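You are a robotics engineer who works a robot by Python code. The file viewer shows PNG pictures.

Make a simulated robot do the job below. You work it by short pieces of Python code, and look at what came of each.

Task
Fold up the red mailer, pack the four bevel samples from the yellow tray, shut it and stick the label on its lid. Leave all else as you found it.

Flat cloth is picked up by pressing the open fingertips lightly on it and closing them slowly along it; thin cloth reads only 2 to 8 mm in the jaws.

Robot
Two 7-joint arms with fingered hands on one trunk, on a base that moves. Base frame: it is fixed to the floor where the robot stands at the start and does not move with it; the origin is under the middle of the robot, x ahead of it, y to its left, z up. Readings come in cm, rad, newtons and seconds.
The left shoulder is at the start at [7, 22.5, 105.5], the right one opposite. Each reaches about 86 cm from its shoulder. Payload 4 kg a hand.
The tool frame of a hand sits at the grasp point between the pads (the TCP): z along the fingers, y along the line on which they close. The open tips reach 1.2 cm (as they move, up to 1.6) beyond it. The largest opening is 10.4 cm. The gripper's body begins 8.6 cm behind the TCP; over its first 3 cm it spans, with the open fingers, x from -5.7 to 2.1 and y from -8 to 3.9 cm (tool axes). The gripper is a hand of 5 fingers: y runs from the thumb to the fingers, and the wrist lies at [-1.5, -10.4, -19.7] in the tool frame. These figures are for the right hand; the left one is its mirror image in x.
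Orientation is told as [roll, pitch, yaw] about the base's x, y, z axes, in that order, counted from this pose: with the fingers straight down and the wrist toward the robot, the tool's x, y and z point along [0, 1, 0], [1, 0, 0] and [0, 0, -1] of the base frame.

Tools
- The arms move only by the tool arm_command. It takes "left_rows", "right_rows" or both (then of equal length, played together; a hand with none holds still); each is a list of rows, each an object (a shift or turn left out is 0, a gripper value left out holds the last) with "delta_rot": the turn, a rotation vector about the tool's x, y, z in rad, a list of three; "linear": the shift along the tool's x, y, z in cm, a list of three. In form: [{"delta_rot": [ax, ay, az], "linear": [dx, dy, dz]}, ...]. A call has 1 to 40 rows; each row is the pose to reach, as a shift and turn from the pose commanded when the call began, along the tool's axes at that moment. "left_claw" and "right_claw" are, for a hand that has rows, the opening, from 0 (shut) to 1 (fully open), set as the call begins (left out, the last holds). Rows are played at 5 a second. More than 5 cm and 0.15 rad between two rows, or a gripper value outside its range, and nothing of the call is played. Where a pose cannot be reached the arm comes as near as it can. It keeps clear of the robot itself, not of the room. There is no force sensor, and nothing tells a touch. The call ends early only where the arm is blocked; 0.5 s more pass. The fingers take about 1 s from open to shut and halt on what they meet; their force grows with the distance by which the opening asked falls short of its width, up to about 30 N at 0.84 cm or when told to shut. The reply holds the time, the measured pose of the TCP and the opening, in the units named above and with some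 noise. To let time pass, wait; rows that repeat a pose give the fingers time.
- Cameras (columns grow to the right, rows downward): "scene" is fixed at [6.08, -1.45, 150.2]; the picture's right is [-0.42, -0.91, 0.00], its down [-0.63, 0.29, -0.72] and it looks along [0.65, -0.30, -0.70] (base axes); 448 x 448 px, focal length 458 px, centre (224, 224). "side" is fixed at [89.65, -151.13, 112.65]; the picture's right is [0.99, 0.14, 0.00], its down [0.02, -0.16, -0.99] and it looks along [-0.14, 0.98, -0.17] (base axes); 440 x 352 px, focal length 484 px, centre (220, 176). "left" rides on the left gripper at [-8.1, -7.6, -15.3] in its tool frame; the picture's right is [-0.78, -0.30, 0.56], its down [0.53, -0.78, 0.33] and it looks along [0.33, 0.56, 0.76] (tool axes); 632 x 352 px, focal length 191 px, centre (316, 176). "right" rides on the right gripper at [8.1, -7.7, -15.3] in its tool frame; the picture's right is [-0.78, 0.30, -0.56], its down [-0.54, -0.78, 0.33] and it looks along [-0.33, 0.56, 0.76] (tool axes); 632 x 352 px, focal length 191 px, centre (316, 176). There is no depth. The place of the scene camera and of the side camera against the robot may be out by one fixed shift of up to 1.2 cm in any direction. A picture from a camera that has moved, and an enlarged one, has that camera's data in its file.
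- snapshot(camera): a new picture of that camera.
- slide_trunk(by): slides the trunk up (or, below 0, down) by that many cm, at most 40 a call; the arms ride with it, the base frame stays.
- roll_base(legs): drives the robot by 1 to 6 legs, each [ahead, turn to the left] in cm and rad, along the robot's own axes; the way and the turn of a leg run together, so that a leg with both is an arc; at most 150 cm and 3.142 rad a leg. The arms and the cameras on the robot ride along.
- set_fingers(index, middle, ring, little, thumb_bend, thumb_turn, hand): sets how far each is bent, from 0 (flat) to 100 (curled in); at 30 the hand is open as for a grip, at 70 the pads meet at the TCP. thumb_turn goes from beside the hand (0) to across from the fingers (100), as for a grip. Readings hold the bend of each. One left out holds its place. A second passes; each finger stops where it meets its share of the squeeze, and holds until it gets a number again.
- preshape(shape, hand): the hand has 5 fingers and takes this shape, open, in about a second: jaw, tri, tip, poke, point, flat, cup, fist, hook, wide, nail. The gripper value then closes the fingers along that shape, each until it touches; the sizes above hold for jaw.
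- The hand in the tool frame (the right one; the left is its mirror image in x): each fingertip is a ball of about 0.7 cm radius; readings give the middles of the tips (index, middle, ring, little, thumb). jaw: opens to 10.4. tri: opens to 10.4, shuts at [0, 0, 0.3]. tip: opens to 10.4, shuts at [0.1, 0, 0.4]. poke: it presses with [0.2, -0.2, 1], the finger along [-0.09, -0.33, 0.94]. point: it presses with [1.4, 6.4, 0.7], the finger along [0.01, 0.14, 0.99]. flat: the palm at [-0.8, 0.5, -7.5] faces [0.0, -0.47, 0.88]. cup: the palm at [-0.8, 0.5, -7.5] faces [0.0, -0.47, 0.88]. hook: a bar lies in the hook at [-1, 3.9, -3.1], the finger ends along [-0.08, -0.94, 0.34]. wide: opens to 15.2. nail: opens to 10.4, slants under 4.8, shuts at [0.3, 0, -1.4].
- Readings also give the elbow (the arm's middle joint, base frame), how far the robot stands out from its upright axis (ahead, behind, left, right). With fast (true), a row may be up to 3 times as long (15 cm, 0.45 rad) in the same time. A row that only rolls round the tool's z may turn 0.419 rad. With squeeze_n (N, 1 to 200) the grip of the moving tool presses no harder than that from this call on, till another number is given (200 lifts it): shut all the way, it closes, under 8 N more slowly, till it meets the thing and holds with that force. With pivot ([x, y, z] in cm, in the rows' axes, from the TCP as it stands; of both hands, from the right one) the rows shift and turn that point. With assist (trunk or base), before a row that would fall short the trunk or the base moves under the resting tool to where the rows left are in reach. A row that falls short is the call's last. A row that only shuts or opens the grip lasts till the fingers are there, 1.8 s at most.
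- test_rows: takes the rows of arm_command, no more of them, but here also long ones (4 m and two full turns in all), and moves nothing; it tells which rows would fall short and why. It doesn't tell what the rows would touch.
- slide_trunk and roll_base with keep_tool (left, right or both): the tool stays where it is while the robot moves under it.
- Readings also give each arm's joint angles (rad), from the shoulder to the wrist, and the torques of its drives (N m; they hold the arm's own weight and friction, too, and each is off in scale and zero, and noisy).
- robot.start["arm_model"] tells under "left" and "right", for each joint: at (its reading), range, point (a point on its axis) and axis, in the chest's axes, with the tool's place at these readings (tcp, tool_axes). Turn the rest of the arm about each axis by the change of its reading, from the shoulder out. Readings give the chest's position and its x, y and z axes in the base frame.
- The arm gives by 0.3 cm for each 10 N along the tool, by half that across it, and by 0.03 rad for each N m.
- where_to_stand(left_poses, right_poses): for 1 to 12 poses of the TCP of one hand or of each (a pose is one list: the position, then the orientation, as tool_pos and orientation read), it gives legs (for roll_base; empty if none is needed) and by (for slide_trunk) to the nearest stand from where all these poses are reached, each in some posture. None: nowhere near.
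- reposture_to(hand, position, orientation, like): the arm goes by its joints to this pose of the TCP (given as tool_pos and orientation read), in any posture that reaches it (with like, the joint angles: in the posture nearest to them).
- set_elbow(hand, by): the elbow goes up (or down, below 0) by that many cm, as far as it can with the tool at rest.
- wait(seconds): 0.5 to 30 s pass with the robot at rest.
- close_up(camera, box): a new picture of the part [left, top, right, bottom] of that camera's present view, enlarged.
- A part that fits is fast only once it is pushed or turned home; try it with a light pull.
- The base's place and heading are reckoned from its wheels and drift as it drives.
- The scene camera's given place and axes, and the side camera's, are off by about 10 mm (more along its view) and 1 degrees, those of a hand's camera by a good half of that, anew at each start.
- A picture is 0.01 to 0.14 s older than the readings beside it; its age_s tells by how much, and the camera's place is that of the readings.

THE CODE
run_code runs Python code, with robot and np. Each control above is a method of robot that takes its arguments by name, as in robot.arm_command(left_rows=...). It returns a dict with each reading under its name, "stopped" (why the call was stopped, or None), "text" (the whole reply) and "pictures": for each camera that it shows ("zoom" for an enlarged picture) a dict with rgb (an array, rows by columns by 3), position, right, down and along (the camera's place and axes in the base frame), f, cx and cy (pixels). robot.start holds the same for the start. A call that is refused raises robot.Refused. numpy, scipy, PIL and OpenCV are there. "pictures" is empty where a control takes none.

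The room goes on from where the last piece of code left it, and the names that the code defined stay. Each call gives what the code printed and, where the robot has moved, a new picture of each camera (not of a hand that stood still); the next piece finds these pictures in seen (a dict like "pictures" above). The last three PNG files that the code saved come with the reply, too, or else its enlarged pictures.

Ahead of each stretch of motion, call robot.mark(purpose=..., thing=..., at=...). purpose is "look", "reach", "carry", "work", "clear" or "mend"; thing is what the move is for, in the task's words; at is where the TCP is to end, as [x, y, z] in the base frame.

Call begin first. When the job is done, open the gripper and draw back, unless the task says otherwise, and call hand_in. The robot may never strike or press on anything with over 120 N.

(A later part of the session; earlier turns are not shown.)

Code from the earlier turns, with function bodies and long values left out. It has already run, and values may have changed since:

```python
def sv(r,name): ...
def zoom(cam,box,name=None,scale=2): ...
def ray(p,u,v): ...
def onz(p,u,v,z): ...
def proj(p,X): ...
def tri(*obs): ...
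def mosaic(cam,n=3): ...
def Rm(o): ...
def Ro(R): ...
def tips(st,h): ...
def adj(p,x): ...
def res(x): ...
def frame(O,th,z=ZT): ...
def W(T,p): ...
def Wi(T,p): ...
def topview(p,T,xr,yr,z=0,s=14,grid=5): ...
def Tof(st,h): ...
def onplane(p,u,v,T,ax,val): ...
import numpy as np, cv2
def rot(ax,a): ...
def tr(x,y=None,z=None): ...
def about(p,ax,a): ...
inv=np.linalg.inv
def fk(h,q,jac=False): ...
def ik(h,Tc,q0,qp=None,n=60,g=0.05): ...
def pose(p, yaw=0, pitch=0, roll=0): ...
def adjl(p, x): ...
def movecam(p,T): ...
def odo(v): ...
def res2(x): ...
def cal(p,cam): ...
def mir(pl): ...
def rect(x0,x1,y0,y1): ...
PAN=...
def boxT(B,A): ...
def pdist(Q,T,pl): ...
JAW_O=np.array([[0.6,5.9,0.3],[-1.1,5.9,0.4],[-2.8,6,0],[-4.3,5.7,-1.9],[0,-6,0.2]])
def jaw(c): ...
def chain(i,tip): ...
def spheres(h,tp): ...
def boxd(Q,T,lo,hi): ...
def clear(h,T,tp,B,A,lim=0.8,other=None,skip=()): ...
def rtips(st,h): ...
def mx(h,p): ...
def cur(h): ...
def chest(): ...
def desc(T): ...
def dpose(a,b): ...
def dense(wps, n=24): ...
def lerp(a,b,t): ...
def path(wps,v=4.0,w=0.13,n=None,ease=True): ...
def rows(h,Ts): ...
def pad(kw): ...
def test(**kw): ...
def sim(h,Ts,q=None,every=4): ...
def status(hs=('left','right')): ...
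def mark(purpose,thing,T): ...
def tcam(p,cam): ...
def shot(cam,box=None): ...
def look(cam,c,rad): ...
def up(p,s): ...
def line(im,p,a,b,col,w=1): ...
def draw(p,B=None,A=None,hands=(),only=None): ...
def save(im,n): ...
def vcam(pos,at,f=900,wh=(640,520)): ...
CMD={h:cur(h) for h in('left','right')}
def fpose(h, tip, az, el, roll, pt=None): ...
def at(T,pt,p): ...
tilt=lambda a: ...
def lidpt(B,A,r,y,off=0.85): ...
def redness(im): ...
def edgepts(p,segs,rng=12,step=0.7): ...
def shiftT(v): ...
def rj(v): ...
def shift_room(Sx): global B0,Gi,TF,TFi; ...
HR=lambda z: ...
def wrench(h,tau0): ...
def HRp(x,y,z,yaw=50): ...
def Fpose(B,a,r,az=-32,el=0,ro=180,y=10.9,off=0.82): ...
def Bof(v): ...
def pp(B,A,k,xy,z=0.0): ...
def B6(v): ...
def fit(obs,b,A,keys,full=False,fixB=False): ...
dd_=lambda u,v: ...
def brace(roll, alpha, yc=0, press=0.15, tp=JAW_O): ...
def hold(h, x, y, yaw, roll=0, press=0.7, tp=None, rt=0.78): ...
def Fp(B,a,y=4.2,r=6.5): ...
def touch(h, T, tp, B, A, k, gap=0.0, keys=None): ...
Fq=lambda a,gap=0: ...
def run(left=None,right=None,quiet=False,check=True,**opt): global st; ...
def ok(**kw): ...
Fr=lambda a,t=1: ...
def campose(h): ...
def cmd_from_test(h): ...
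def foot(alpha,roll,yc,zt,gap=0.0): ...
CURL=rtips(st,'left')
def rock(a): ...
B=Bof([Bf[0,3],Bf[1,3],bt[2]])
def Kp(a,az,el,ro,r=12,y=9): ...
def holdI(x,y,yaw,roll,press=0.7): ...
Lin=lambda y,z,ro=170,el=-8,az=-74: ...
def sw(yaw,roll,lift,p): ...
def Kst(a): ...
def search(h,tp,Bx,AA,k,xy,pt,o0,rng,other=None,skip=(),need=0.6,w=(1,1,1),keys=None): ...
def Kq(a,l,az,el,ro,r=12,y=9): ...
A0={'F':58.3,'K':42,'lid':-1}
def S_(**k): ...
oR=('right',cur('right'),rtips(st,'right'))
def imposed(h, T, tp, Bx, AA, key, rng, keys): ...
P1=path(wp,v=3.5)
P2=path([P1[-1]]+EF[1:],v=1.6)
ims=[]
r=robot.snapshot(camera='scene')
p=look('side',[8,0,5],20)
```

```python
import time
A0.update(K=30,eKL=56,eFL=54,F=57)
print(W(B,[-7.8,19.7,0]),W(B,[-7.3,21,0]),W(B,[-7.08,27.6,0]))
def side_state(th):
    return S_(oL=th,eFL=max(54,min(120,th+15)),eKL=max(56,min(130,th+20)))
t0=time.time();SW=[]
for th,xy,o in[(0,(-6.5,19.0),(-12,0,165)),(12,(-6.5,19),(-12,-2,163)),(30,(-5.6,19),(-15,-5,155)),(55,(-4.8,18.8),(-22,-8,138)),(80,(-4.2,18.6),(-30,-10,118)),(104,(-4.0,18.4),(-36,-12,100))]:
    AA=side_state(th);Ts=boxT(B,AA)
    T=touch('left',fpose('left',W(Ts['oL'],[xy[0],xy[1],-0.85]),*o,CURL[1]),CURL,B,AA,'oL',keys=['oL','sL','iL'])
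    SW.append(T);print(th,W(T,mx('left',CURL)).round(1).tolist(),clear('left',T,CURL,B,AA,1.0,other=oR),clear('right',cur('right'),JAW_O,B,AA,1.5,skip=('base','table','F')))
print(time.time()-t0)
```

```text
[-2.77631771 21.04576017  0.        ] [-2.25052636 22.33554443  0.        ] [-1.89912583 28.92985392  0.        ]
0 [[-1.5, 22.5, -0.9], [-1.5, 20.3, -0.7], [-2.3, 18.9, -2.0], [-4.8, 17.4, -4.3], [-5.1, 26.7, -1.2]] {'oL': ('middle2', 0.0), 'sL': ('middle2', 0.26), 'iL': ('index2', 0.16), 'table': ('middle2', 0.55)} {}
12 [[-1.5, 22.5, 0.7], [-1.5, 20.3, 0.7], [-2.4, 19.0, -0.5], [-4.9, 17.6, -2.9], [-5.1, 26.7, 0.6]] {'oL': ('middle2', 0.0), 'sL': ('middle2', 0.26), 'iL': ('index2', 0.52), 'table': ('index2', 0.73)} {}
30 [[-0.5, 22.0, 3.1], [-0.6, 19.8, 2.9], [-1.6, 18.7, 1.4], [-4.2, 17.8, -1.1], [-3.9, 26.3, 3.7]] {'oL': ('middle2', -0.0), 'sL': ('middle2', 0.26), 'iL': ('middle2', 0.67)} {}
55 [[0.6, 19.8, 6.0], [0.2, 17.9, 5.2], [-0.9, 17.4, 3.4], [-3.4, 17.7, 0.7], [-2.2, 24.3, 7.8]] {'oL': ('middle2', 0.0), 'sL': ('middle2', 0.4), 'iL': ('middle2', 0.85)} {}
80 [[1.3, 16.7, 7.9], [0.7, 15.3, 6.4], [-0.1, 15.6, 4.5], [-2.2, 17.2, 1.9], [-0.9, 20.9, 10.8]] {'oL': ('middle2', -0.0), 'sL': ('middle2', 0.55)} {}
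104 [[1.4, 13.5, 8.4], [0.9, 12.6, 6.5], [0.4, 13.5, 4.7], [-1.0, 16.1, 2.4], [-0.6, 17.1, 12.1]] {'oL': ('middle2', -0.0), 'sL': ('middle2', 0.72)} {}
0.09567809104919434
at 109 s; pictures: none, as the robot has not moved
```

```python
fp=lambda t,a,e,r:fpose('left',t,a,e,r,CURL[1])
wp=[CMD['left'],fp([-0.3,17,6.6],-58,-15,132),fp([-3.5,20.6,4.6],-34,-8,146),fp([-6,20.6,1.2],-18,-2,160),tr([-3.2,0,-0.9])@SW[0],tr([-0.15,0,-0.7])@SW[0]]
P1=path(wp,v=3.0)
for T in P1:print(W(T,mx('left',CURL[1])).round(1),clear('left',T,CURL,B,A0,1.0,other=oR))
P2=path([P1[-1],tr([-0.15,0,0])@SW[0],tr([-0.1,0,0])@SW[1]]+SW[2:],v=1.5)
for T in P2:print(W(T,mx('left',CURL[1])).round(1),clear('left',T,CURL,B,S_(oL=115,eFL=130,eKL=130),1.0,other=oR))
print(len(P1),len(P2),ok(left=P1+P2))
sim('left',P1+P2)
```

```text
[-0.3 12.9  6.9] {'eFL': ('middle0', -0.86)}
[-0.3 15.5  6.7] {'eFL': ('middle1', -0.87)}
[-0.4 17.5  6.5] {'eFL': ('middle2', -0.54)}
[-0.9 18.7  6.2] {'eFL': ('middle2', 0.8)}
[-1.7 19.6  5.8] {}
[-2.6 20.3  5.2] {}
[-3.6 20.6  4.5] {}
[-4.6 20.7  3.7] {}
[-5.6 20.6  2.7] {}
[-6.  20.6  1.3] {}
[-5.3 20.4 -1. ] {}
[-3.1 20.3 -1.6] {'oL': ('middle2', 0.88)}
[-1.6 20.3 -1.4] {'oL': ('middle2', 0.7), 'sL': ('middle2', 0.85), 'iL': ('index2', 0.86), 'table': ('middle2', 0.7)}
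[-1.6 20.3 -0.7] {'table': ('middle2', 0.7)}
[-1.6 20.3  0.3] {'table': ('index2', 0.71)}
[-1.4 20.2  1.5] {}
[-0.8 19.9  2.5] {}
[-0.4 19.4  3.5] {}
[-0.1 18.7  4.5] {}
[ 0.1 18.   5.1] {}
[ 0.3 17.2  5.5] {}
[ 0.5 16.5  5.8] {}
[ 0.6 15.7  6.2] {}
[ 0.8 14.8  6.6] {}
[ 0.9 13.9  6.6] {}
[ 0.9 13.1  6.5] {}
[ 0.9 12.6  6.5] {}
13 14 ok
0 [-0.32  0.79  0.02  2.05  2.12 -1.05  0.86] 0.0 elb [-39.  46.  13.] wr [-9. 38. 12.]
4 [-0.74  0.56  0.3   2.16  2.19 -0.83  0.79] 0.0 elb [-51.  40.  14.] wr [-20.  39.   9.]
8 [-0.93  0.09  0.28  2.14  2.32 -0.8   0.59] 0.0 elb [-58.  25.  14.] wr [-30.  32.   3.]
12 [-0.77 -0.13  0.22  1.95  2.4  -0.78  0.48] 0.0 elb [-54.  18.  10.] wr [-28.  26.  -3.]
16 [-0.83  0.    0.16  2.16  2.25 -0.57  0.58] 0.0 elb [-56.  22.  12.] wr [-27.  27.   3.]
20 [-0.8   0.33  0.1   2.3   1.97 -0.43  0.63] 0.0 elb [-54.  32.  12.] wr [-24.  29.   8.]
24 [-0.7   0.57  0.02  2.34  1.7  -0.42  0.63] 0.0 elb [-50.  40.  13.] wr [-20.  30.  11.]
26 [-0.66  0.63 -0.02  2.34  1.6  -0.43  0.62] 0.0 elb [-48.  41.  13.] wr [-19.  30.  11.]
at 111 s; pictures: scene, side
```

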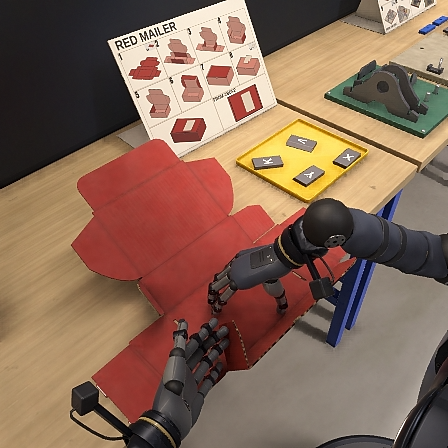

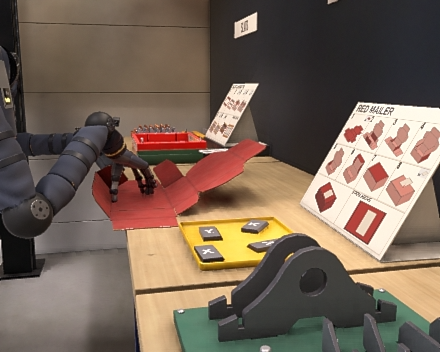

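```python
mark('reach','left side wall of the red mailer',P1[-1])
run(left=P1)
p=look('scene',[3,14,3],18);save(draw(p,B,A0,only=['K','eKL','base','F','eFL','oL','iL']),'c.png')
p=look('side',[4,10,4],18);save(draw(p,B,A0,only=['K','eKL','base','F','eFL','lid']),'b.png')
```

```text
t 114.2
left ([-7.17, 21.1, 3.76], [1.0, -39.9, -160.7]) err [ 0.15 -0.11 -0.23] [-0.6 -1.3 -0. ] open 4.02 [16.0, 19.0, 15.0, 0.0, 75.0, 6.0] 
   q [-0.77, -0.03, 0.14, 1.911, 2.576, -0.75, 0.333] tau [-5.2, 0.7, 0.11, 6.21, 0.26, -0.96, -0.02] elb [-55.  21.  10.] 
   tips [[-1.49, 22.38, -1.48], [-1.43, 20.21, -1.58], [-2.12, 18.68, -2.82], [-4.57, 17.14, -5.06], [-5.0, 26.5, -2.32]]
at 114 s; pictures: scene, right, left, side, c.png, b.png
```

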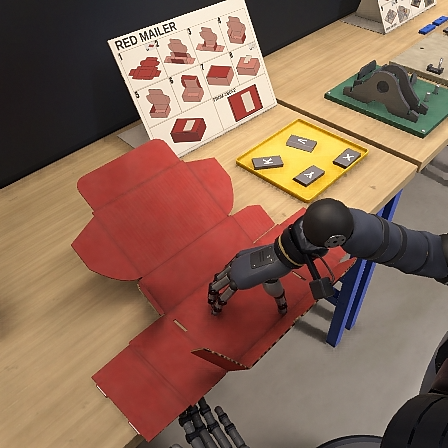

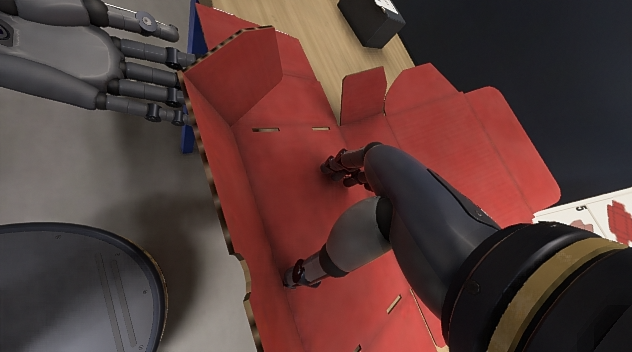

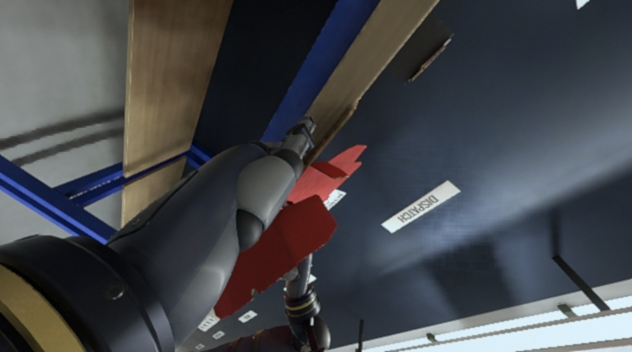

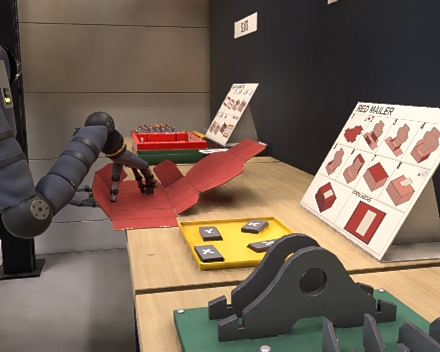

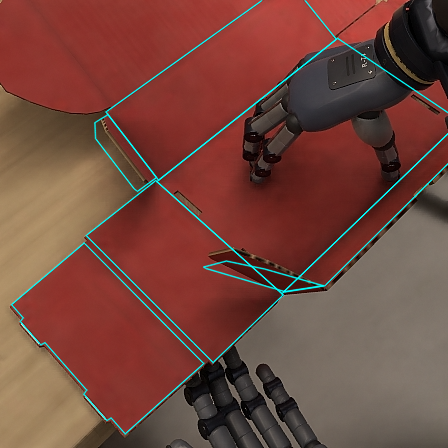

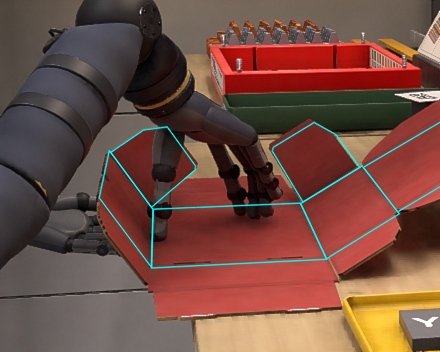

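```python
A0.update(eKL=64,eFL=63)
mark('work','left side wall of the red mailer',P2[-1])
run(left=P2)
AA=S_(oL=104,eFL=115,eKL=120)
p=look('scene',[3,10,5],18);save(draw(p,B,AA,only=['K','base','F','oL','iL']),'c.png')
p=look('side',[4,10,6],18);save(draw(p,B,AA,only=['K','base','F','oL','iL']),'b.png')
```

```text
t 117.8
left ([-6.38, 11.84, 9.51], [8.5, -14.2, -89.3]) err [-0.08  0.27 -0.11] [-0.2 -1.4  0.4] open 4.02 [16.0, 17.0, 15.0, 0.0, 75.0, 6.0] 
   q [-0.649, 0.815, -0.127, 2.328, 1.878, -0.216, 0.38] tau [-1.11, 5.83, 1.69, 5.72, 0.09, -0.71, -0.13] elb [-45.  46.  16.] 
   tips [[1.16, 13.7, 8.58], [1.2, 13.2, 6.57], [0.48, 13.82, 4.67], [-0.95, 16.29, 2.38], [-0.71, 17.5, 12.06]]
at 118 s; pictures: scene, left, side, c.png, b.png
```

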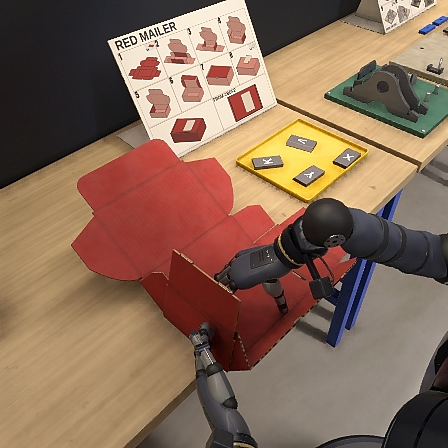

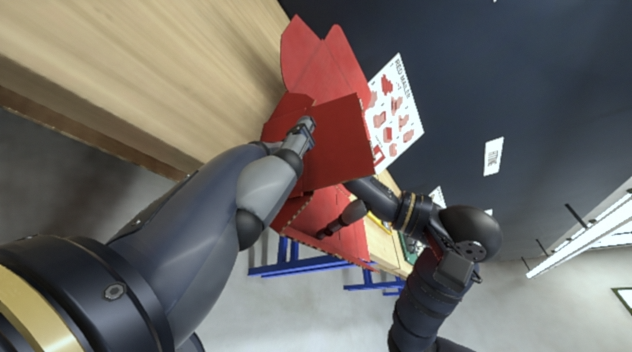

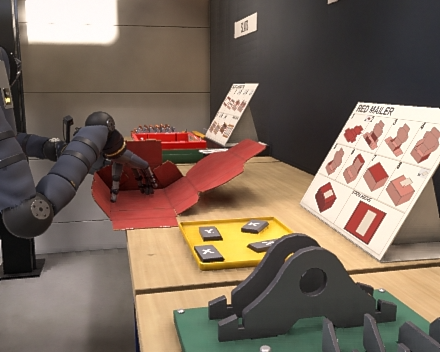

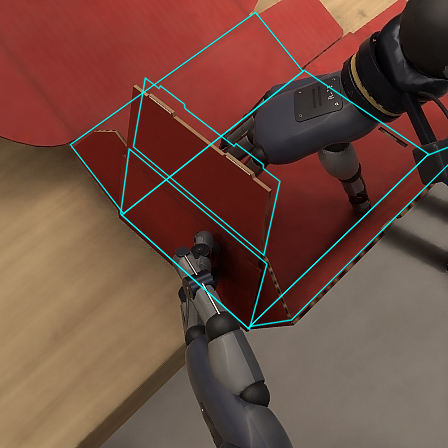

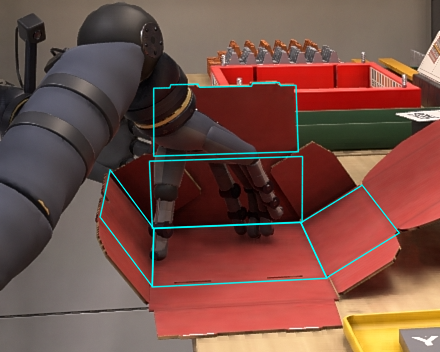

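```python
for c in (1,0.8,0.6,0.4,0.2,0):print(c,jaw(c).round(2).tolist())
print(W(pose([0,0,0],0,0,20),[-1.5,-10.4,-19.7]))
def tb(tp,c):
    t=np.array(tp,float).copy();t[4]=jaw(c)[4];return t
def straddle(xf,yf,yaw,pitch,roll,press=0.0):
    T=pose([0,0,0],yaw,pitch,roll);t=W(T,JAW_O)
    return B@tr([xf-t[1,0],yf-t[1,1],0.95-t[:4,2].min()-press])@T
A1=S_(oL=45,eFL=66,eKL=68)
for roll in(12,-12):
  for pitch in(-18,):
    T=straddle(-2.7,1.2,0,pitch,roll)
    print(roll,pitch,W(inv(B)@T,JAW_O).round(1).tolist(),W(inv(B)@T,tb(JAW_O,0.1))[4].round(1),W(T,[-1.5,-10.4,-19.7]).round(1))
    print('  ',clear('right',T,JAW_O,B,A1,1.5,skip=('table',)))
    for ps in(0,45,90,105):print('  ',ps,clear('right',T,tb(JAW_O,0.1),B,S_(F=88,K=88,oL=90,eFL=90,eKL=90,sL=ps/2,iL=ps/2),1.5,skip=('table','base')))
```

```text
1 [[0.6, 5.9, 0.3], [-1.1, 5.9, 0.4], [-2.8, 6.0, 0.0], [-4.3, 5.7, -1.9], [0.0, -6.0, 0.2]]
0.8 [[0.6, 4.86, 0.32], [-1.1, 4.86, 0.4], [-2.78, 4.96, 0.0], [-4.28, 4.76, -1.76], [0.0, -4.96, 0.22]]
0.6 [[0.6, 3.82, 0.34], [-1.1, 3.82, 0.4], [-2.76, 3.92, 0.0], [-4.26, 3.82, -1.62], [0.0, -3.92, 0.24]]
0.4 [[0.6, 2.78, 0.36], [-1.1, 2.78, 0.4], [-2.74, 2.88, 0.0], [-4.24, 2.88, -1.48], [0.0, -2.88, 0.26]]
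0.2 [[0.6, 1.74, 0.38], [-1.1, 1.74, 0.4], [-2.72, 1.84, 0.0], [-4.22, 1.94, -1.34], [0.0, -1.84, 0.28]]
0 [[0.6, 0.7, 0.4], [-1.1, 0.7, 0.4], [-2.7, 0.8, 0.0], [-4.2, 1.0, -1.2], [0.0, -0.8, 0.3]]
[-10.4         -8.14733575  17.99891441]
12 -18 [[-2.6, 2.8, 1.4], [-2.7, 1.2, 0.9], [-2.6, -0.5, 1.0], [-2.4, -2.4, 2.5], [-13.9, 2.2, 5.0]] [-9.5  2.3  3.5] [-7.6 -1.9 24.6]
   {'base': ('middle2', 0.03), 'F': ('thumb1', 0.0)}
   0 {'F': ('thumb2', 0.79)}
   45 {'F': ('thumb2', 0.79)}
   90 {'F': ('thumb2', 0.79), 'iL': ('index0', 1.02)}
   105 {'F': ('thumb2', 0.79), 'iL': ('index0', 0.99)}
-12 -18 [[-2.8, 2.9, 1.0], [-2.7, 1.2, 1.2], [-2.4, -0.4, 1.9], [-2.0, -1.5, 4.0], [-14.0, 2.3, 4.8]] [-9.6  2.3  3.3] [-7.4  6.4 25. ]
   {'base': ('index2', 0.03), 'F': ('thumb1', -0.05)}
   0 {'F': ('thumb2', 0.94)}
   45 {'F': ('thumb2', 0.94), 'iL': ('palm', -0.11)}
   90 {'F': ('thumb2', 0.94), 'iL': ('index0', -0.77)}
   105 {'F': ('thumb2', 0.94), 'iL': ('index0', -0.79)}
at 118 s; pictures: none, as the robot has not moved
```

```python
def gpose(h,p,az,el,roll,pt):
    # tool z along (az,el); roll 0: tool y level (index on top); roll>0: thumb higher. p in box frame
    G=np.eye(4);G[:3,:3]=np.array([[0,0,-1],[0,1,0],[1,0,0]]).T if h=='left' else np.array([[0,0,1],[0,-1,0],[1,0,0]]).T
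    T=rot('z',az)@rot('y',-el)@rot('x',-roll if h=='left' else roll)@G
    return B@tr(np.array(p,float)-T[:3,:3]@mx(h,pt))@T
def gdesc(h,T):
    R_=(inv(B)@T)[:3,:3];z=R_[:,2];az=np.degrees(np.arctan2(z[1],z[0]));el=np.degrees(np.arcsin(z[2]))
    R0=(inv(B)@gpose(h,[0,0,0],az,el,0,np.zeros(3)))[:3,:3];y=R0.T@R_[:,1]
    return np.round([az,el,np.degrees(np.arctan2(y[0],y[1]))*(1 if h=='left' else -1)],1)
print(np.linalg.det(gpose('left',[0,0,0],-90,0,0,np.zeros(3))),np.linalg.det(gpose('right',[0,0,0],90,0,0,np.zeros(3))),gdesc('left',CMD['left']))
print(W(inv(B)@gpose('left',[0,0,0],-90,0,20,JAW_O[0]),mx('left',JAW_O)).round(1),gdesc('left',gpose('left',[0,0,0],-90,-10,20,JAW_O[0])))
print(W(inv(B)@gpose('right',[0,0,0],90,0,20,JAW_O[0]),JAW_O).round(1),gdesc('right',gpose('right',[0,0,0],90,-10,20,JAW_O[0])))
print(W(inv(B)@CMD['left'],mx('left',CURL)).round(1))
RS=straddle(-3.0,1.2,0,-24,12);print(W(inv(B)@RS,JAW_O).round(1),desc(RS))
wpR=[CMD['right'],tr([0,0,1.6])@straddle(1.6,4.2,38,-10,2),tr([0,0,3.0])@straddle(-0.3,2.8,20,-24,7),tr([0,0,2.0])@straddle(-2.7,1.4,3,-25,12),RS,tr([0,0,-0.7])@RS]
PR=path(wpR,v=1.6)
for T in PR:print(W(inv(B)@T,JAW_O)[[1,4]].round(1).tolist(),clear('right',T,JAW_O,B,A1,1.0,skip=('table',)))
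print(ok(right=PR));sim('right',PR)
```

```text
0.9999999999999999 0.9999999999999999 [-80.9  -1.   15.5]
[[  0.    0.    0. ]
 [ -0.6  -0.1  -1.6]
 [ -1.1   0.3  -3.2]
 [ -1.9   2.2  -4.5]
 [-11.4   0.1   3.5]] [-90. -10.  20.]
[[  0.    0.    0. ]
 [ -0.6   0.1  -1.6]
 [ -1.1  -0.3  -3.2]
 [ -1.9  -2.2  -4.5]
 [-11.4  -0.1   3.5]] [ 90. -10.  20.]
[[-3.5 12.2  8.4]
 [-4.  11.3  6.5]
 [-4.5 12.2  4.7]
 [-5.9 14.8  2.4]
 [-5.5 15.8 12.1]]
[[ -2.8   2.8   1.4]
 [ -3.    1.2   1. ]
 [ -2.9  -0.5   1. ]
 [ -2.5  -2.4   2.5]
 [-13.7   2.2   6.2]] ([-3.46, 3.55, 3.92], [-1.1, -24.0, 12.0])
[[2.0, 4.5, 0.6], [-7.4, -2.8, 1.3]] {'base': ('middle2', -0.34), 'F': ('thumb2', -0.07)}
[[1.9, 4.4, 1.5], [-7.8, -2.5, 2.9]] {'base': ('middle2', 0.58), 'F': ('thumb2', 0.54)}
[[1.6, 4.2, 2.5], [-8.2, -2.2, 4.8]] {}
[[1.2, 3.9, 3.2], [-8.9, -1.6, 6.5]] {}
[[0.7, 3.5, 3.7], [-9.6, -0.9, 7.9]] {}
[[0.1, 3.1, 4.0], [-10.3, -0.3, 8.8]] {}
[[-0.6, 2.6, 3.9], [-11.1, 0.4, 9.1]] {}
[[-1.5, 2.1, 3.6], [-12.0, 1.0, 9.1]] {}
[[-2.3, 1.6, 3.2], [-13.0, 1.6, 8.7]] {}
[[-2.9, 1.3, 2.2], [-13.6, 2.1, 7.5]] {}
[[-3.0, 1.2, 1.0], [-13.7, 2.2, 6.2]] {'base': ('ring2', 0.08), 'F': ('thumb2', 0.39)}
[[-3.0, 1.2, 0.3], [-13.7, 2.2, 5.5]] {'base': ('ring2', -0.67), 'F': ('thumb1', -0.1)}
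ok
0 [ 0.36  0.19 -0.79  2.09  0.31 -1.59  0.25] 0.0 elb [-19. -27.   5.] wr [-4. -5. 21.]
4 [ 0.54  0.02 -0.75  2.01  0.4  -2.01  0.56] 0.48 elb [-14. -22.   8.] wr [-2. -1. 28.]
5 [ 0.64  0.09 -0.84  1.99  0.56 -2.01  0.8 ] 0.64 elb [-11. -24.  10.] wr [-1. -1. 29.]
8 [ 0.65  0.17 -0.91  2.08  0.62 -2.01  1.27] 0.03 elb [-11. -26.  10.] wr [-4. -2. 28.]
11 [ 0.57  0.2  -0.96  2.1   0.51 -1.95  1.35] 0.0 elb [-13. -27.   9.] wr [-5. -2. 25.]
at 120 s; pictures: scene, right, side
```

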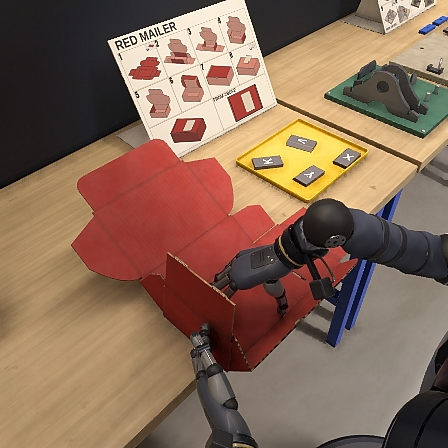

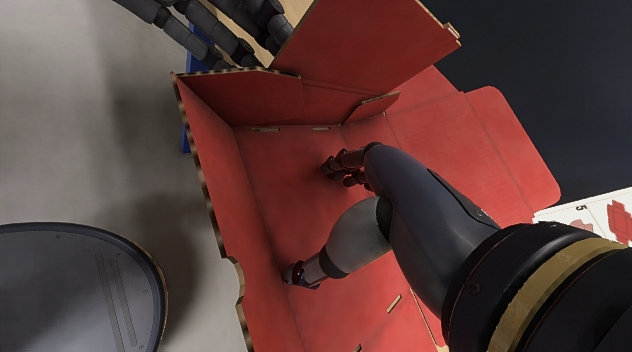

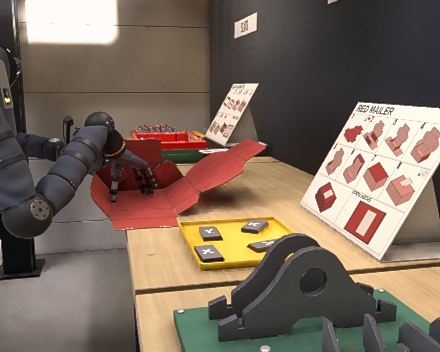

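```python
RS=straddle(-3.0,1.2,0,-20,12);print(W(inv(B)@RS,JAW_O).round(1),desc(RS))
wpR=[CMD['right'],tr([0,0,2.2])@straddle(1.6,4.2,38,-6,2),tr([0,0,4.3])@straddle(-0.3,2.8,20,-16,7),tr([0,0,3.0])@straddle(-2.9,1.4,3,-19,12),RS,tr([0,0,-0.7])@RS]
PR=path(wpR,v=1.8)
for T in PR:print(W(inv(B)@T,JAW_O)[[1,4]].round(1).tolist(),clear('right',T,JAW_O,B,A1,1.0,skip=('table',)))
print(ok(right=PR));sim('right',PR)
g=lambda p,a,e,r,pt=CURL[0]:gpose('left',p,a,e,r,pt)
wpL=[CMD['left'],g([-2.5,17.5,7.6],-82,-5,12),g([0.5,22.5,7.2],-86,-10,8)]
PL1=path(wpL,v=2.2)
PL2=path([PL1[-1],g([9,25,7.2],-90,-15,6),g([20.5,24.5,7.2],-94,-18,5)],n=len(PR))
for T in PL1+PL2:print(W(inv(B)@T,mx('left',CURL))[[0,4]].round(1).tolist(),clear('left',T,CURL,B,A1,1.0))
print(ok(left=PL1+PL2));sim('left',PL1+PL2)
```

```text
[[ -2.8   2.8   1.4]
 [ -3.    1.2   1. ]
 [ -2.9  -0.5   1. ]
 [ -2.6  -2.4   2.5]
 [-14.    2.2   5.4]] ([-3.66, 3.55, 3.55], [-1.1, -20.0, 12.0])
[[2.0, 4.5, 0.7], [-7.5, -2.8, 1.3]] {'base': ('middle2', -0.2), 'F': ('thumb2', -0.1)}
[[1.8, 4.4, 1.9], [-7.8, -2.6, 2.9]] {'base': ('middle2', 0.97), 'F': ('thumb2', 0.45)}
[[1.6, 4.2, 3.2], [-8.4, -2.2, 4.7]] {'F': ('thumb2', 0.97)}
[[1.1, 3.8, 4.3], [-9.3, -1.6, 6.5]] {}
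[[0.6, 3.4, 5.0], [-10.2, -0.9, 7.9]] {}
[[-0.1, 2.9, 5.3], [-11.1, -0.3, 8.8]] {}
[[-1.0, 2.4, 5.1], [-12.1, 0.4, 8.9]] {}
[[-2.0, 1.9, 4.7], [-13.3, 1.1, 8.8]] {}
[[-2.9, 1.5, 4.1], [-14.0, 1.8, 8.3]] {}
[[-3.0, 1.3, 2.5], [-14.0, 2.1, 6.9]] {}
[[-3.0, 1.2, 1.1], [-14.0, 2.2, 5.5]] {'base': ('middle2', 0.14), 'F': ('thumb1', 0.34)}
[[-3.0, 1.2, 0.2], [-14.0, 2.2, 4.7]] {'base': ('middle2', -0.67), 'F': ('thumb1', -0.17)}
ok
0 [ 0.35  0.19 -0.79  2.1   0.3  -1.58  0.25] 0.0 elb [-19. -28.   5.] wr [-5. -5. 21.]
4 [ 0.45  0.   -0.73  2.11  0.27 -2.    0.52] 0.0 elb [-16. -21.   6.] wr [-4. -2. 28.]
5 [ 0.51  0.03 -0.77  2.11  0.34 -2.01  0.71] 1.12 elb [-14. -22.   7.] wr [-4. -2. 29.]
6 [ 0.57  0.1  -0.85  2.13  0.43 -2.01  0.94] 0.92 elb [-13. -24.   8.] wr [-5. -2. 29.]
7 [ 0.6   0.14 -0.91  2.16  0.47 -2.01  1.14] 0.46 elb [-12. -26.   9.] wr [-6. -2. 29.]
8 [ 0.6   0.17 -0.95  2.19  0.47 -2.01  1.3 ] 0.26 elb [-12. -26.   9.] wr [-7. -2. 28.]
11 [ 0.53  0.2  -0.99  2.14  0.4  -1.93  1.34] 0.0 elb [-14. -27.   8.] wr [-7. -2. 24.]
[[-3.4, 13.2, 8.2], [-5.5, 16.7, 11.9]] {'eFL': ('middle1', -0.89), 'oL': ('ring1', -0.92), 'sL': ('ring0', -0.5), 'iL': ('middle0', -0.25)}
[[-3.1, 14.9, 7.9], [-5.3, 18.4, 11.7]] {'eFL': ('middle2', -0.79), 'oL': ('ring2', -0.85), 'sL': ('middle1', -0.44), 'iL': ('middle0', -0.88)}
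[[-2.7, 16.9, 7.7], [-4.9, 20.2, 11.5]] {'eFL': ('middle2', 0.57), 'oL': ('middle2', -0.54), 'sL': ('middle1', -0.83), 'iL': ('index0', -0.87)}
[[-2.0, 18.8, 7.5], [-4.2, 22.0, 11.4]] {'oL': ('middle2', -0.2), 'sL': ('middle2', -0.34), 'iL': ('index1', -0.8), 'table': ('little2', 0.88)}
[[-1.1, 20.5, 7.3], [-3.3, 23.6, 11.3]] {'iL': ('thumb2', -0.54), 'table': ('little2', 0.8)}
[[-0.1, 21.8, 7.2], [-2.3, 24.9, 11.2]] {'iL': ('thumb2', 0.77), 'table': ('little2', 0.78)}
[[0.5, 22.5, 7.2], [-1.7, 25.6, 11.2]] {'table': ('little2', 0.79)}
[[1.4, 22.9, 7.2], [-0.8, 26.0, 11.3]] {'table': ('little2', 0.83)}
[[2.8, 23.5, 7.2], [0.7, 26.6, 11.3]] {'table': ('little2', 0.9)}
[[4.6, 24.2, 7.2], [2.4, 27.2, 11.4]] {'table': ('little2', 0.97)}
[[6.4, 24.7, 7.2], [4.3, 27.7, 11.4]] {}
[[8.3, 25.0, 7.2], [6.2, 27.9, 11.4]] {}
[[10.2, 24.9, 7.2], [8.1, 27.8, 11.5]] {}
[[12.1, 24.9, 7.2], [10.1, 27.7, 11.5]] {}
[[14.1, 24.8, 7.2], [12.1, 27.6, 11.5]] {}
[[16.0, 24.7, 7.2], [14.0, 27.6, 11.5]] {}
[[17.9, 24.6, 7.2], [15.9, 27.5, 11.5]] {}
[[19.5, 24.5, 7.2], [17.6, 27.4, 11.5]] {}
[[20.5, 24.5, 7.2], [18.6, 27.3, 11.6]] {}
ok
0 [-0.66  0.85 -0.1   2.33  1.89 -0.22  0.4 ] 0.0 elb [-45.  47.  17.] wr [-19.  31.  11.]
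4 [-0.66  0.77  0.18  2.14  2.08 -0.58  0.17] 0.0 elb [-46.  45.  16.] wr [-16.  39.  11.]
8 [-0.48  0.84  0.16  1.98  2.12 -0.71  0.12] 0.0 elb [-42.  47.  15.] wr [-11.  43.  11.]
12 [-0.1   0.88 -0.05  1.73  2.09 -0.82  0.13] 0.0 elb [-34.  47.  14.] wr [-3. 45. 12.]
16 [ 0.28  0.79 -0.25  1.44  2.01 -0.95  0.11] 0.0 elb [-25.  45.  13.] wr [ 6. 45. 12.]
18 [ 0.39  0.75 -0.3   1.33  1.99 -0.99  0.09] 0.0 elb [-22.  44.  13.] wr [ 9. 45. 12.]
at 122 s; pictures: scene, side
```

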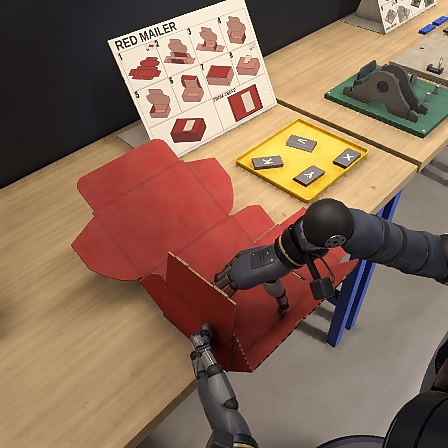

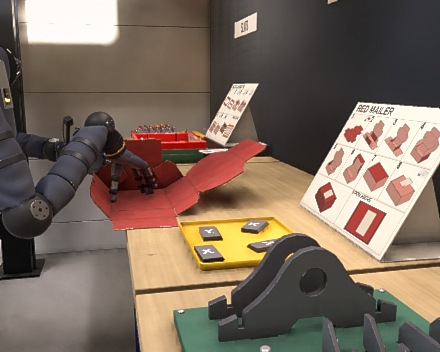

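```python
mark('clear','left side wall of the red mailer',PL1[-1])
if run(left=PL1,quiet=True):
    mark('reach','front and back walls of the red mailer',PR[-1])
    run(left=PL2,right=PR,right_claw=1.0)
    st=robot.preshape(shape='wide',hand='left');status(('left',))
    WIDE=mx('left',rtips(st,'left'));print(WIDE.round(2))
p=look('scene',[5,10,5],20);save(draw(p,B,A1,only=['K','base','F','oL','iL']),'c.png')
p=look('side',[6,10,6],20);save(draw(p,B,A1,only=['K','base','F','oL','iL']),'b.png')
```

```text
t 127.3
left ([17.6, 25.42, 7.02], [-3.4, -3.9, -72.5]) err [0.01 0.1  0.27] [-0.6 -0.8  0.2] open 4.02 [16.0, 19.0, 15.0, 0.0, 75.0, 6.0] 
   q [0.382, 0.735, -0.272, 1.323, 1.993, -1.004, 0.077] tau [11.15, 9.3, 5.03, 4.8, 0.86, 0.29, -0.17] elb [-22.  44.  13.] 
   tips [[25.4, 25.35, 7.65], [25.33, 25.4, 5.5], [25.54, 26.7, 3.91], [25.17, 29.99, 2.35], [23.76, 28.43, 11.88]]
right ([-3.62, 3.5, 3.54], [-1.1, -18.4, 12.0]) err [ 0.03 -0.05  0.69] [-0.1 -1.5  0.1] open 9.55 [31.0, 31.0, 30.0, 30.0, 33.0, 97.0] 
   q [0.688, 0.279, -1.127, 2.159, 0.52, -1.866, 1.503] tau [7.09, 1.59, 0.89, 1.67, 0.85, -0.3, 0.0] elb [-11. -30.  11.] 
   tips [[1.97, 4.05, 1.53], [1.68, 2.43, 1.09], [1.64, 0.67, 1.15], [1.97, -1.24, 2.69], [-9.3, 3.66, 5.36]]
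left ([17.56, 25.44, 7.04], [-3.4, -3.7, -72.4]) err [-0.02  0.13  0.29] [-0.6 -1.1  0.2] open 12.8 [14.0, 16.0, 13.0, 0.0, 3.0, 83.0] 
   q [0.38, 0.735, -0.272, 1.326, 1.993, -1.0, 0.079] tau [10.87, 9.88, 5.12, 4.46, 0.78, 0.22, -0.19] elb [-23.  44.  13.] 
   tips [[25.91, 26.13, 7.47], [25.81, 26.51, 5.86], [25.77, 27.35, 4.37], [25.35, 30.05, 3.19], [10.13, 26.37, 8.66]]
[[-0.56  8.25 -1.42]
 [ 1.09  8.23 -1.29]
 [ 2.77  8.23 -1.64]
 [ 4.73  7.73 -3.82]
 [-0.95 -7.56 -0.8 ]]
at 128 s; pictures: scene, right, left, side, c.png, b.png
```

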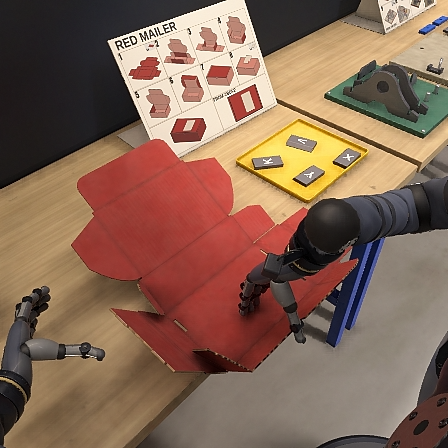

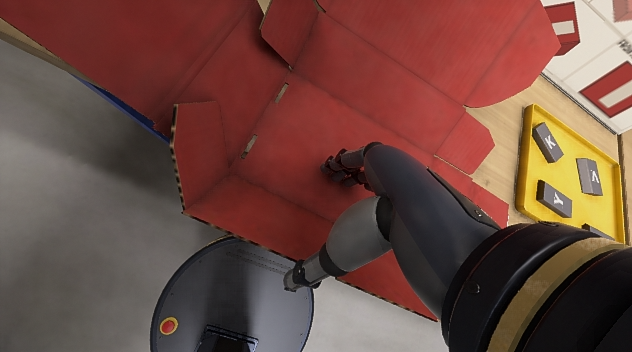

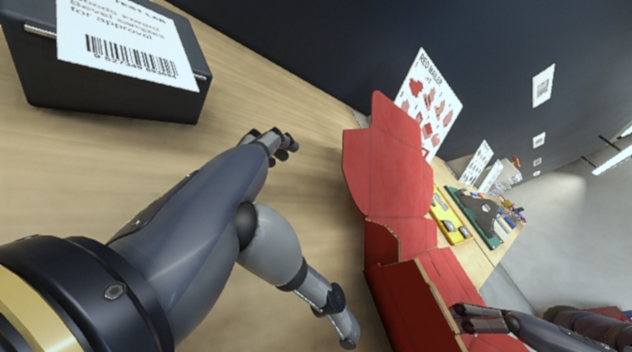

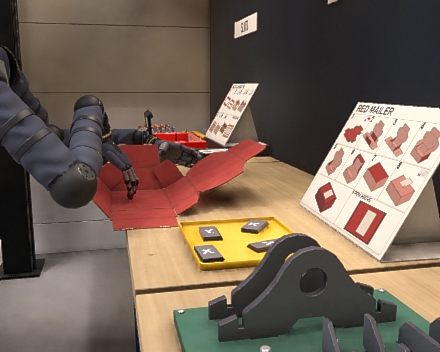

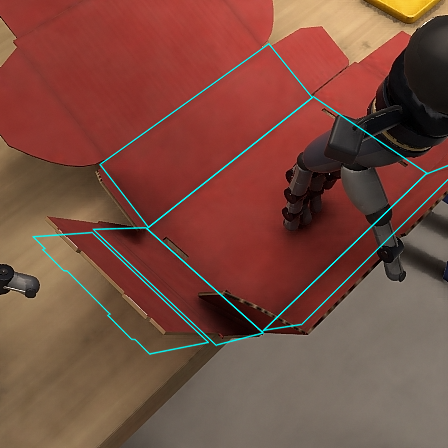

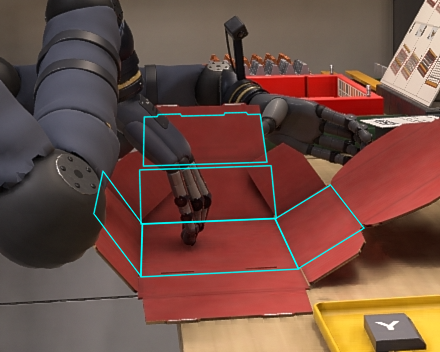

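```python
r=robot.snapshot(camera='left');print([k for k in r.keys()])
if 'left_tool_pos' in r or any('left' in k for k in r):
    st=r;status()
    WIDE=mx('left',rtips(st,'left'));print(WIDE.round(2))
A1=S_(oL=51,F=52,eFL=72,eKL=68,K=30)
p=look('scene',[5,12,5],16);save(draw(p,B,A1,only=['K','base','F','oL','iL','eFL','eKL','dL']),'c.png')
p=shot('left');save(draw(p,B,A1,hands=(('left',cur('left'),WIDE),)),'b.png')
p=shot('right');save(draw(p,B,A1),'a.png')
```

```text
['stopped', 'text', 'taken', 'pictures']
at 131 s; pictures: c.png, b.png, a.png
```

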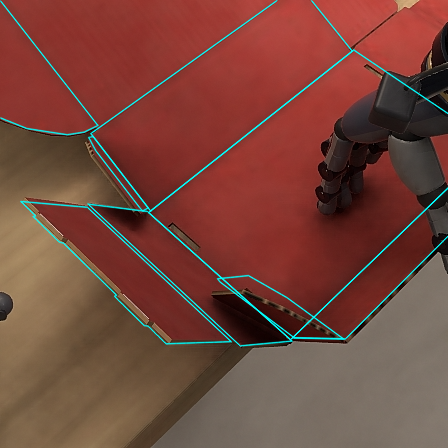

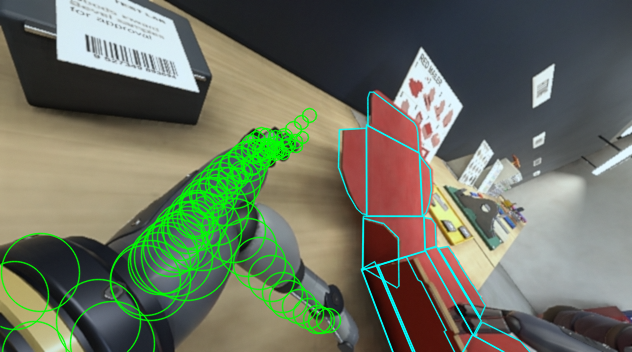

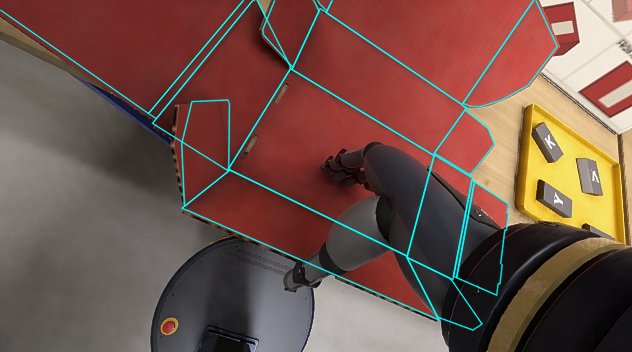

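```python
WIDE=rtips(st,'left').copy();WIDE[4]=[0,-8.45,-1.3];print(WIDE.round(2))
def jawb(c):
    t=jaw(c).copy();t[:,2]+=0.5*np.sin(np.pi*c);return t
def wide(c):
    o=15.2*c
    if o<=10.4:return jawb(o/10.4)
    u=(o-10.4)/4.8;t=JAW_O*(1-u)+WIDE*u;t[:,2]+=0.15*np.sin(np.pi*u);return t
A1=S_(oL=51,F=52,eFL=61,eKL=63,K=30);A0=dict(A1)
def imp2(T,tp):
    k=imposed('left',T,tp,B,S_(),'K',np.arange(25,100,1.),['K','lid','dL'])
    o=imposed('left',T,tp,B,S_(),'oL',np.arange(45,100,1.),['oL','sL','iL'])
    return k,o
def show(T,tp,other=None):
    k,o=imp2(T,tp);t=W(inv(B)@T,mx('left',tp))
    AA=S_(K=k[0]+1 if k else 30,oL=o[0]+1 if o else 51);AA['eKL']=max(63,AA['oL']+3)
    print(t[0].round(1),t[4].round(1),k and (k[0],k[1],str(k[2])),o and (o[0],o[1],str(o[2])),clear('left',T,tp,B,AA,0.7,other=other,skip=('K','lid','dL','oL','sL','iL')))
gw=lambda p,a,e,r,c=1:gpose('left',p,a,e,r,wide(c)[0])
wp=[CMD['left'],gw([21.2,20,6.2],-95,-11,5),gw([21,15.8,6.3],-95,-10,6),gw([19.3,14.8,7.7],-96,-11,8),gw([17.4,14.2,8.9],-98,-12,10)]
PA=path(wp,v=1.8)
oR=('right',cur('right'),JAW_O)
for T in PA:show(T,WIDE,oR)
print(ok(left=PA))
for c in(0.9,0.75,0.6,0.45):show(PA[-1],wide(c),oR)
```

```text
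[[ 0.56  8.25 -1.42]
 [-1.09  8.23 -1.29]
 [-2.77  8.23 -1.64]
 [-4.73  7.73 -3.82]
 [ 0.   -8.45 -1.3 ]]
[20.9 24.4  6.8] [ 4.3 25.2  7.6] None None {}
[21.1 22.9  6.5] [ 4.4 24.   7.3] None None {}
[21.2 21.3  6.3] [ 4.5 22.4  7.1] None None {}
[21.2 19.6  6.2] [ 4.6 20.8  7.1] None None {}
[21.2 18.   6.2] [ 4.5 19.1  7.2] (np.float64(27.0), 'dL', 'index2') (np.float64(50.0), 'iL', 'thumb2') {}
[21.1 16.3  6.2] [ 4.4 17.4  7.3] (np.float64(30.0), 'dL', 'index1') (np.float64(59.0), 'iL', 'thumb2') {}
[20.3 15.2  6.9] [ 3.7 16.4  8.3] (np.float64(36.0), 'dL', 'index1') (np.float64(67.0), 'iL', 'thumb2') {}
[19.2 14.7  7.8] [ 2.6 16.1  9.6] (np.float64(43.0), 'dL', 'index1') (np.float64(72.0), 'iL', 'thumb2') {}
[18.1 14.4  8.5] [ 1.6 15.9 10.6] (np.float64(49.0), 'dL', 'index0') (np.float64(74.0), 'iL', 'thumb2') {}
[17.4 14.2  8.9] [ 0.9 15.9 11.2] (np.float64(52.0), 'dL', 'index0') (np.float64(75.0), 'iL', 'thumb2') {}
ok
[16.6 13.6  8.9] [ 1.6 15.2 10.9] (np.float64(55.0), 'dL', 'index0') (np.float64(78.0), 'iL', 'thumb2') {}
[15.4 13.   8.9] [ 2.7 14.5 10.6] (np.float64(61.0), 'dL', 'index0') (np.float64(81.0), 'iL', 'thumb2') {}
[14.2 12.6  9. ] [ 3.7 13.9 10.3] (np.float64(63.0), 'dL', 'index0') (np.float64(84.0), 'iL', 'thumb2') {}
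[13.1 12.5  9.2] [ 4.8 13.6 10. ] (np.float64(99.0), 'dL', 'thumb1') (np.float64(86.0), 'iL', 'thumb2') {}
at 133 s; pictures: scene, side
```

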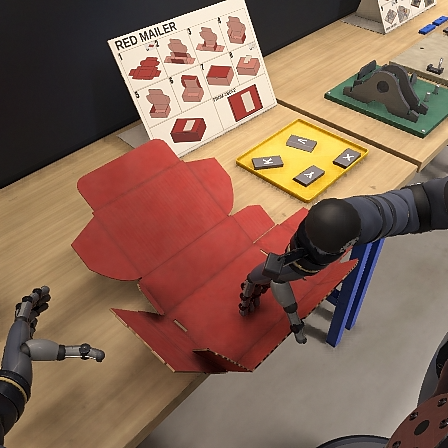

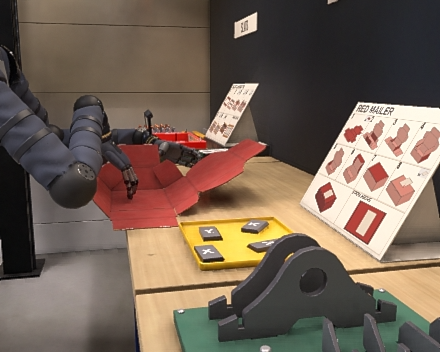

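```python
def UP(ps,K=87,F=88,oL=90):return S_(F=F,K=K,oL=oL,eFL=90,eKL=90,sL=ps/2,iL=ps/2)
def plow(h,tp,AA,k,fy,o,sph=None,Bx=None):
    Bx=B if Bx is None else Bx
    C,Rr,N=sph or spheres(h,tp);N=np.array([str(n) for n in N]);Ts=boxT(np.eye(4),AA)
    T=inv(B)@gpose(h,W(Ts[k],[1.5,fy,-0.88]),*o,tp[4])
    fin=np.array([n[:-1] in('index','middle','ring','little') for n in N]);sd='L' if h=='left' else 'R'
    for it in range(3):
        P=W(tr([2.5,0,0])@T,C[fin]);d=min((pdist(P,Ts[kk],PAN[kk][3])-Rr[fin]).min() for kk in('K','lid','d'+sd))
        T=tr([2.5-d,0,0])@T
    for it in range(4):
        P=W(T,C[fin]);d=min((pdist(P,Ts[kk],PAN[kk][3])-Rr[fin]).min() for kk in('K','lid','d'+sd));T=tr([-d,0,0])@T
    P=W(T,C);res={}
    tipm=np.linalg.norm(C-mx(h,tp[4]),axis=1)<1.6
    for kk in('o'+sd,'s'+sd,'i'+sd,'K','lid','d'+sd):
        d=pdist(P,Ts[kk],PAN[kk][3])-Rr;m=~(fin if kk in('K','lid','d'+sd) else tipm);i=np.where(m)[0][d[m].argmin()];res[kk]=(N[i],round(float(d[i]),2))
    dd=np.array([pdist(P[fin],Ts[kk],PAN[kk][3])-Rr[fin] for kk in('K','lid','d'+sd)]);a,i=np.unravel_index(dd.argmin(),dd.shape)
    res['z']=('table',round(float((P[:,2]-Rr).min()),2))
    return Bx@T,res,(('K','lid','d')[a],N[fin][i],P[fin][i].round(1))
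cc=0.46;tp=wide(cc);sph=spheres('left',tp);t0=time.time()
for ps,fy,o0 in[(0,25.0,(-110,-12,20)),(25,25.0,(-104,-14,22)),(50,24.9,(-98,-17,20)),(75,24.8,(-94,-22,14)),(102,24.6,(-90,-28,8))]:
    out=[]
    for az in range(o0[0]-12,o0[0]+13,6):
        for el in range(o0[1]-12,o0[1]+13,6):
            for ro in range(o0[2]-14,o0[2]+15,7):
                T,res,ct=plow('left',tp,UP(ps),'iL',fy,(az,el,ro),sph)
                c=np.linalg.norm(np.array([az,el,ro])-o0)/60+sum(max(0,0.7-v[1]) for v in res.values())*2+(0.3 if ct[0]=='d' else 0)+(0.3 if ct[1][-1]!='2' else 0)
                out.append((c,(az,el,ro),res,ct,W(inv(B)@T,mx('left',tp))[[0,4]].round(1).tolist()))
    out.sort(key=lambda x:x[0]);c,o,res,ct,t=out[0];print(ps,round(c,2),o,{k:(str(v[0]),v[1]) for k,v in res.items() if v[1]<1.2},ct,t)
print(time.time()-t0)
```

```text
0 0.12 (-110, -12, 13) {'oL': ('ring2', 0.79), 'sL': ('ring2', 1.0), 'iL': ('ring2', 0.99), 'dL': ('palm', 1.03)} ('lid', np.str_('middle2'), array([ 9. , 10.6, 10.1])) [[9.3, 10.2, 11.7], [1.3, 12.9, 13.1]]
25 0.24 (-110, -2, 22) {'oL': ('little2', 0.69), 'dL': ('palm', 0.73)} ('K', np.str_('ring2'), array([8.8, 8.8, 7.2])) [[9.8, 7.9, 10.3], [2.2, 10.7, 13.0]]
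50 1.19 (-98, -5, 34) {'oL': ('little1', 0.32), 'iL': ('thumb2', 0.98), 'dL': ('thumb0', 0.64)} ('K', np.str_('little2'), array([ 8.7, 10.8,  3.8])) [[11.1, 8.1, 7.7], [3.7, 8.8, 11.9]]
75 2.09 (-82, -10, 28) {'oL': ('little2', -0.04), 'iL': ('thumb2', 0.58), 'dL': ('palm', 0.88)} ('K', np.str_('little2'), array([ 8.6, 11.5,  2.9])) [[11.3, 9.1, 6.8], [3.7, 7.5, 10.2]]
102 3.04 (-78, -22, 22) {'oL': ('little2', -0.05), 'sL': ('thumb1', 0.59), 'iL': ('thumb2', 0.2), 'dL': ('palm', 0.76)} ('K', np.str_('ring2'), array([ 8.7, 11. ,  2.8])) [[10.1, 9.7, 5.6], [2.4, 7.2, 8.1]]
4.056826591491699
at 133 s; pictures: none, as the robot has not moved
```

```python
t0=time.time();PLW=[]
for cc in(0.46,0.55):
  tp=wide(cc);sph=spheres('left',tp);print(cc)
  for ps,fy,o0 in[(0,24.8,(-110,-10,14)),(25,24.6,(-104,-10,14)),(50,24.2,(-98,-10,12)),(72,23.8,(-92,-12,8)),(92,23.4,(-90,-14,4))]:
    out=[]
    for az in range(o0[0]-12,o0[0]+13,6):
        for el in range(o0[1]-10,o0[1]+11,5):
            for ro in range(o0[2]-10,o0[2]+11,5):
                T,res,ct=plow('left',tp,UP(ps),'iL',fy,(az,el,ro),sph)
                c=np.linalg.norm(np.array([az,el,ro])-o0)/60+sum(max(0,0.7-v[1]) for v in res.values())*2+(0.3 if ct[0]=='d' else 0)+(0.3 if ct[1][-1]!='2' else 0)+max(0,6-ct[2][2])*0.3
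                out.append((c,(az,el,ro),res,ct,W(inv(B)@T,mx('left',tp))[[0,4]].round(1).tolist()))
    out.sort(key=lambda x:x[0]);c,o,res,ct,t=out[0];print(ps,round(c,2),o,{k:(str(v[0]),v[1]) for k,v in res.items() if v[1]<1.2},ct[0],str(ct[1]),ct[2],t)
print(time.time()-t0)
```

```text
0.46
0 0.08 (-110, -10, 9) {'oL': ('little2', 1.06), 'dL': ('palm', 0.96)} lid middle2 [ 9.1 10.4 10.4] [[9.2, 10.1, 12.1], [1.3, 12.9, 12.9]]
25 0.21 (-110, 0, 19) {'oL': ('little2', 0.84), 'dL': ('palm', 0.96)} K ring2 [8.8 8.6 7.2] [[9.7, 8.0, 10.4], [2.0, 10.9, 12.6]]
50 0.87 (-86, 0, 7) {'oL': ('little2', 1.09), 'iL': ('thumb2', 1.01), 'dL': ('palm', 0.86)} d index0 [ 9.2 16.5 11.6] [[10.5, 9.9, 11.0], [2.0, 9.4, 11.5]]
72 0.82 (-80, -12, 13) {'oL': ('little2', 0.84), 'iL': ('thumb2', 0.77), 'dL': ('palm', 0.82)} d index0 [ 9.1 16.  10.7] [[10.8, 10.3, 8.8], [2.6, 8.6, 10.1]]
92 1.41 (-78, -19, 14) {'oL': ('ring2', 0.94), 'sL': ('thumb1', 0.83), 'iL': ('thumb2', 0.43), 'dL': ('palm', 0.97)} d index0 [ 8.9 15.6  9.9] [[10.5, 10.6, 7.5], [2.4, 8.5, 8.9]]
0.55
0 0.13 (-116, -5, 14) {'oL': ('little2', 0.74), 'dL': ('palm', 0.8)} lid middle2 [9.  9.  9.4] [[9.3, 8.7, 11.0], [0.6, 12.9, 12.8]]
25 0.77 (-98, -10, 24) {'oL': ('little2', 0.41), 'dL': ('palm', 0.77)} K ring2 [ 8.8 11.1  6.1] [[9.9, 10.1, 9.2], [0.7, 10.9, 12.6]]
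50 0.82 (-86, -10, 17) {'oL': ('little2', 0.72), 'dL': ('palm', 0.77)} d index0 [ 9.2 16.1 11. ] [[10.7, 10.3, 9.2], [1.1, 9.4, 11.5]]
72 0.81 (-86, -2, 8) {'sL': ('thumb1', 1.15), 'iL': ('thumb1', 0.69), 'dL': ('palm', 0.82)} d index0 [ 9.  15.7 10.2] [[10.8, 9.2, 9.3], [1.0, 8.6, 10.1]]
92 1.13 (-78, -24, 14) {'sL': ('thumb1', 1.01), 'iL': ('thumb1', 0.7), 'dL': ('palm', 0.59)} d index0 [ 8.9 16.  10.3] [[11.1, 11.1, 7.2], [1.7, 8.5, 8.9]]
8.113097429275513
at 133 s; pictures: none, as the robot has not moved
```

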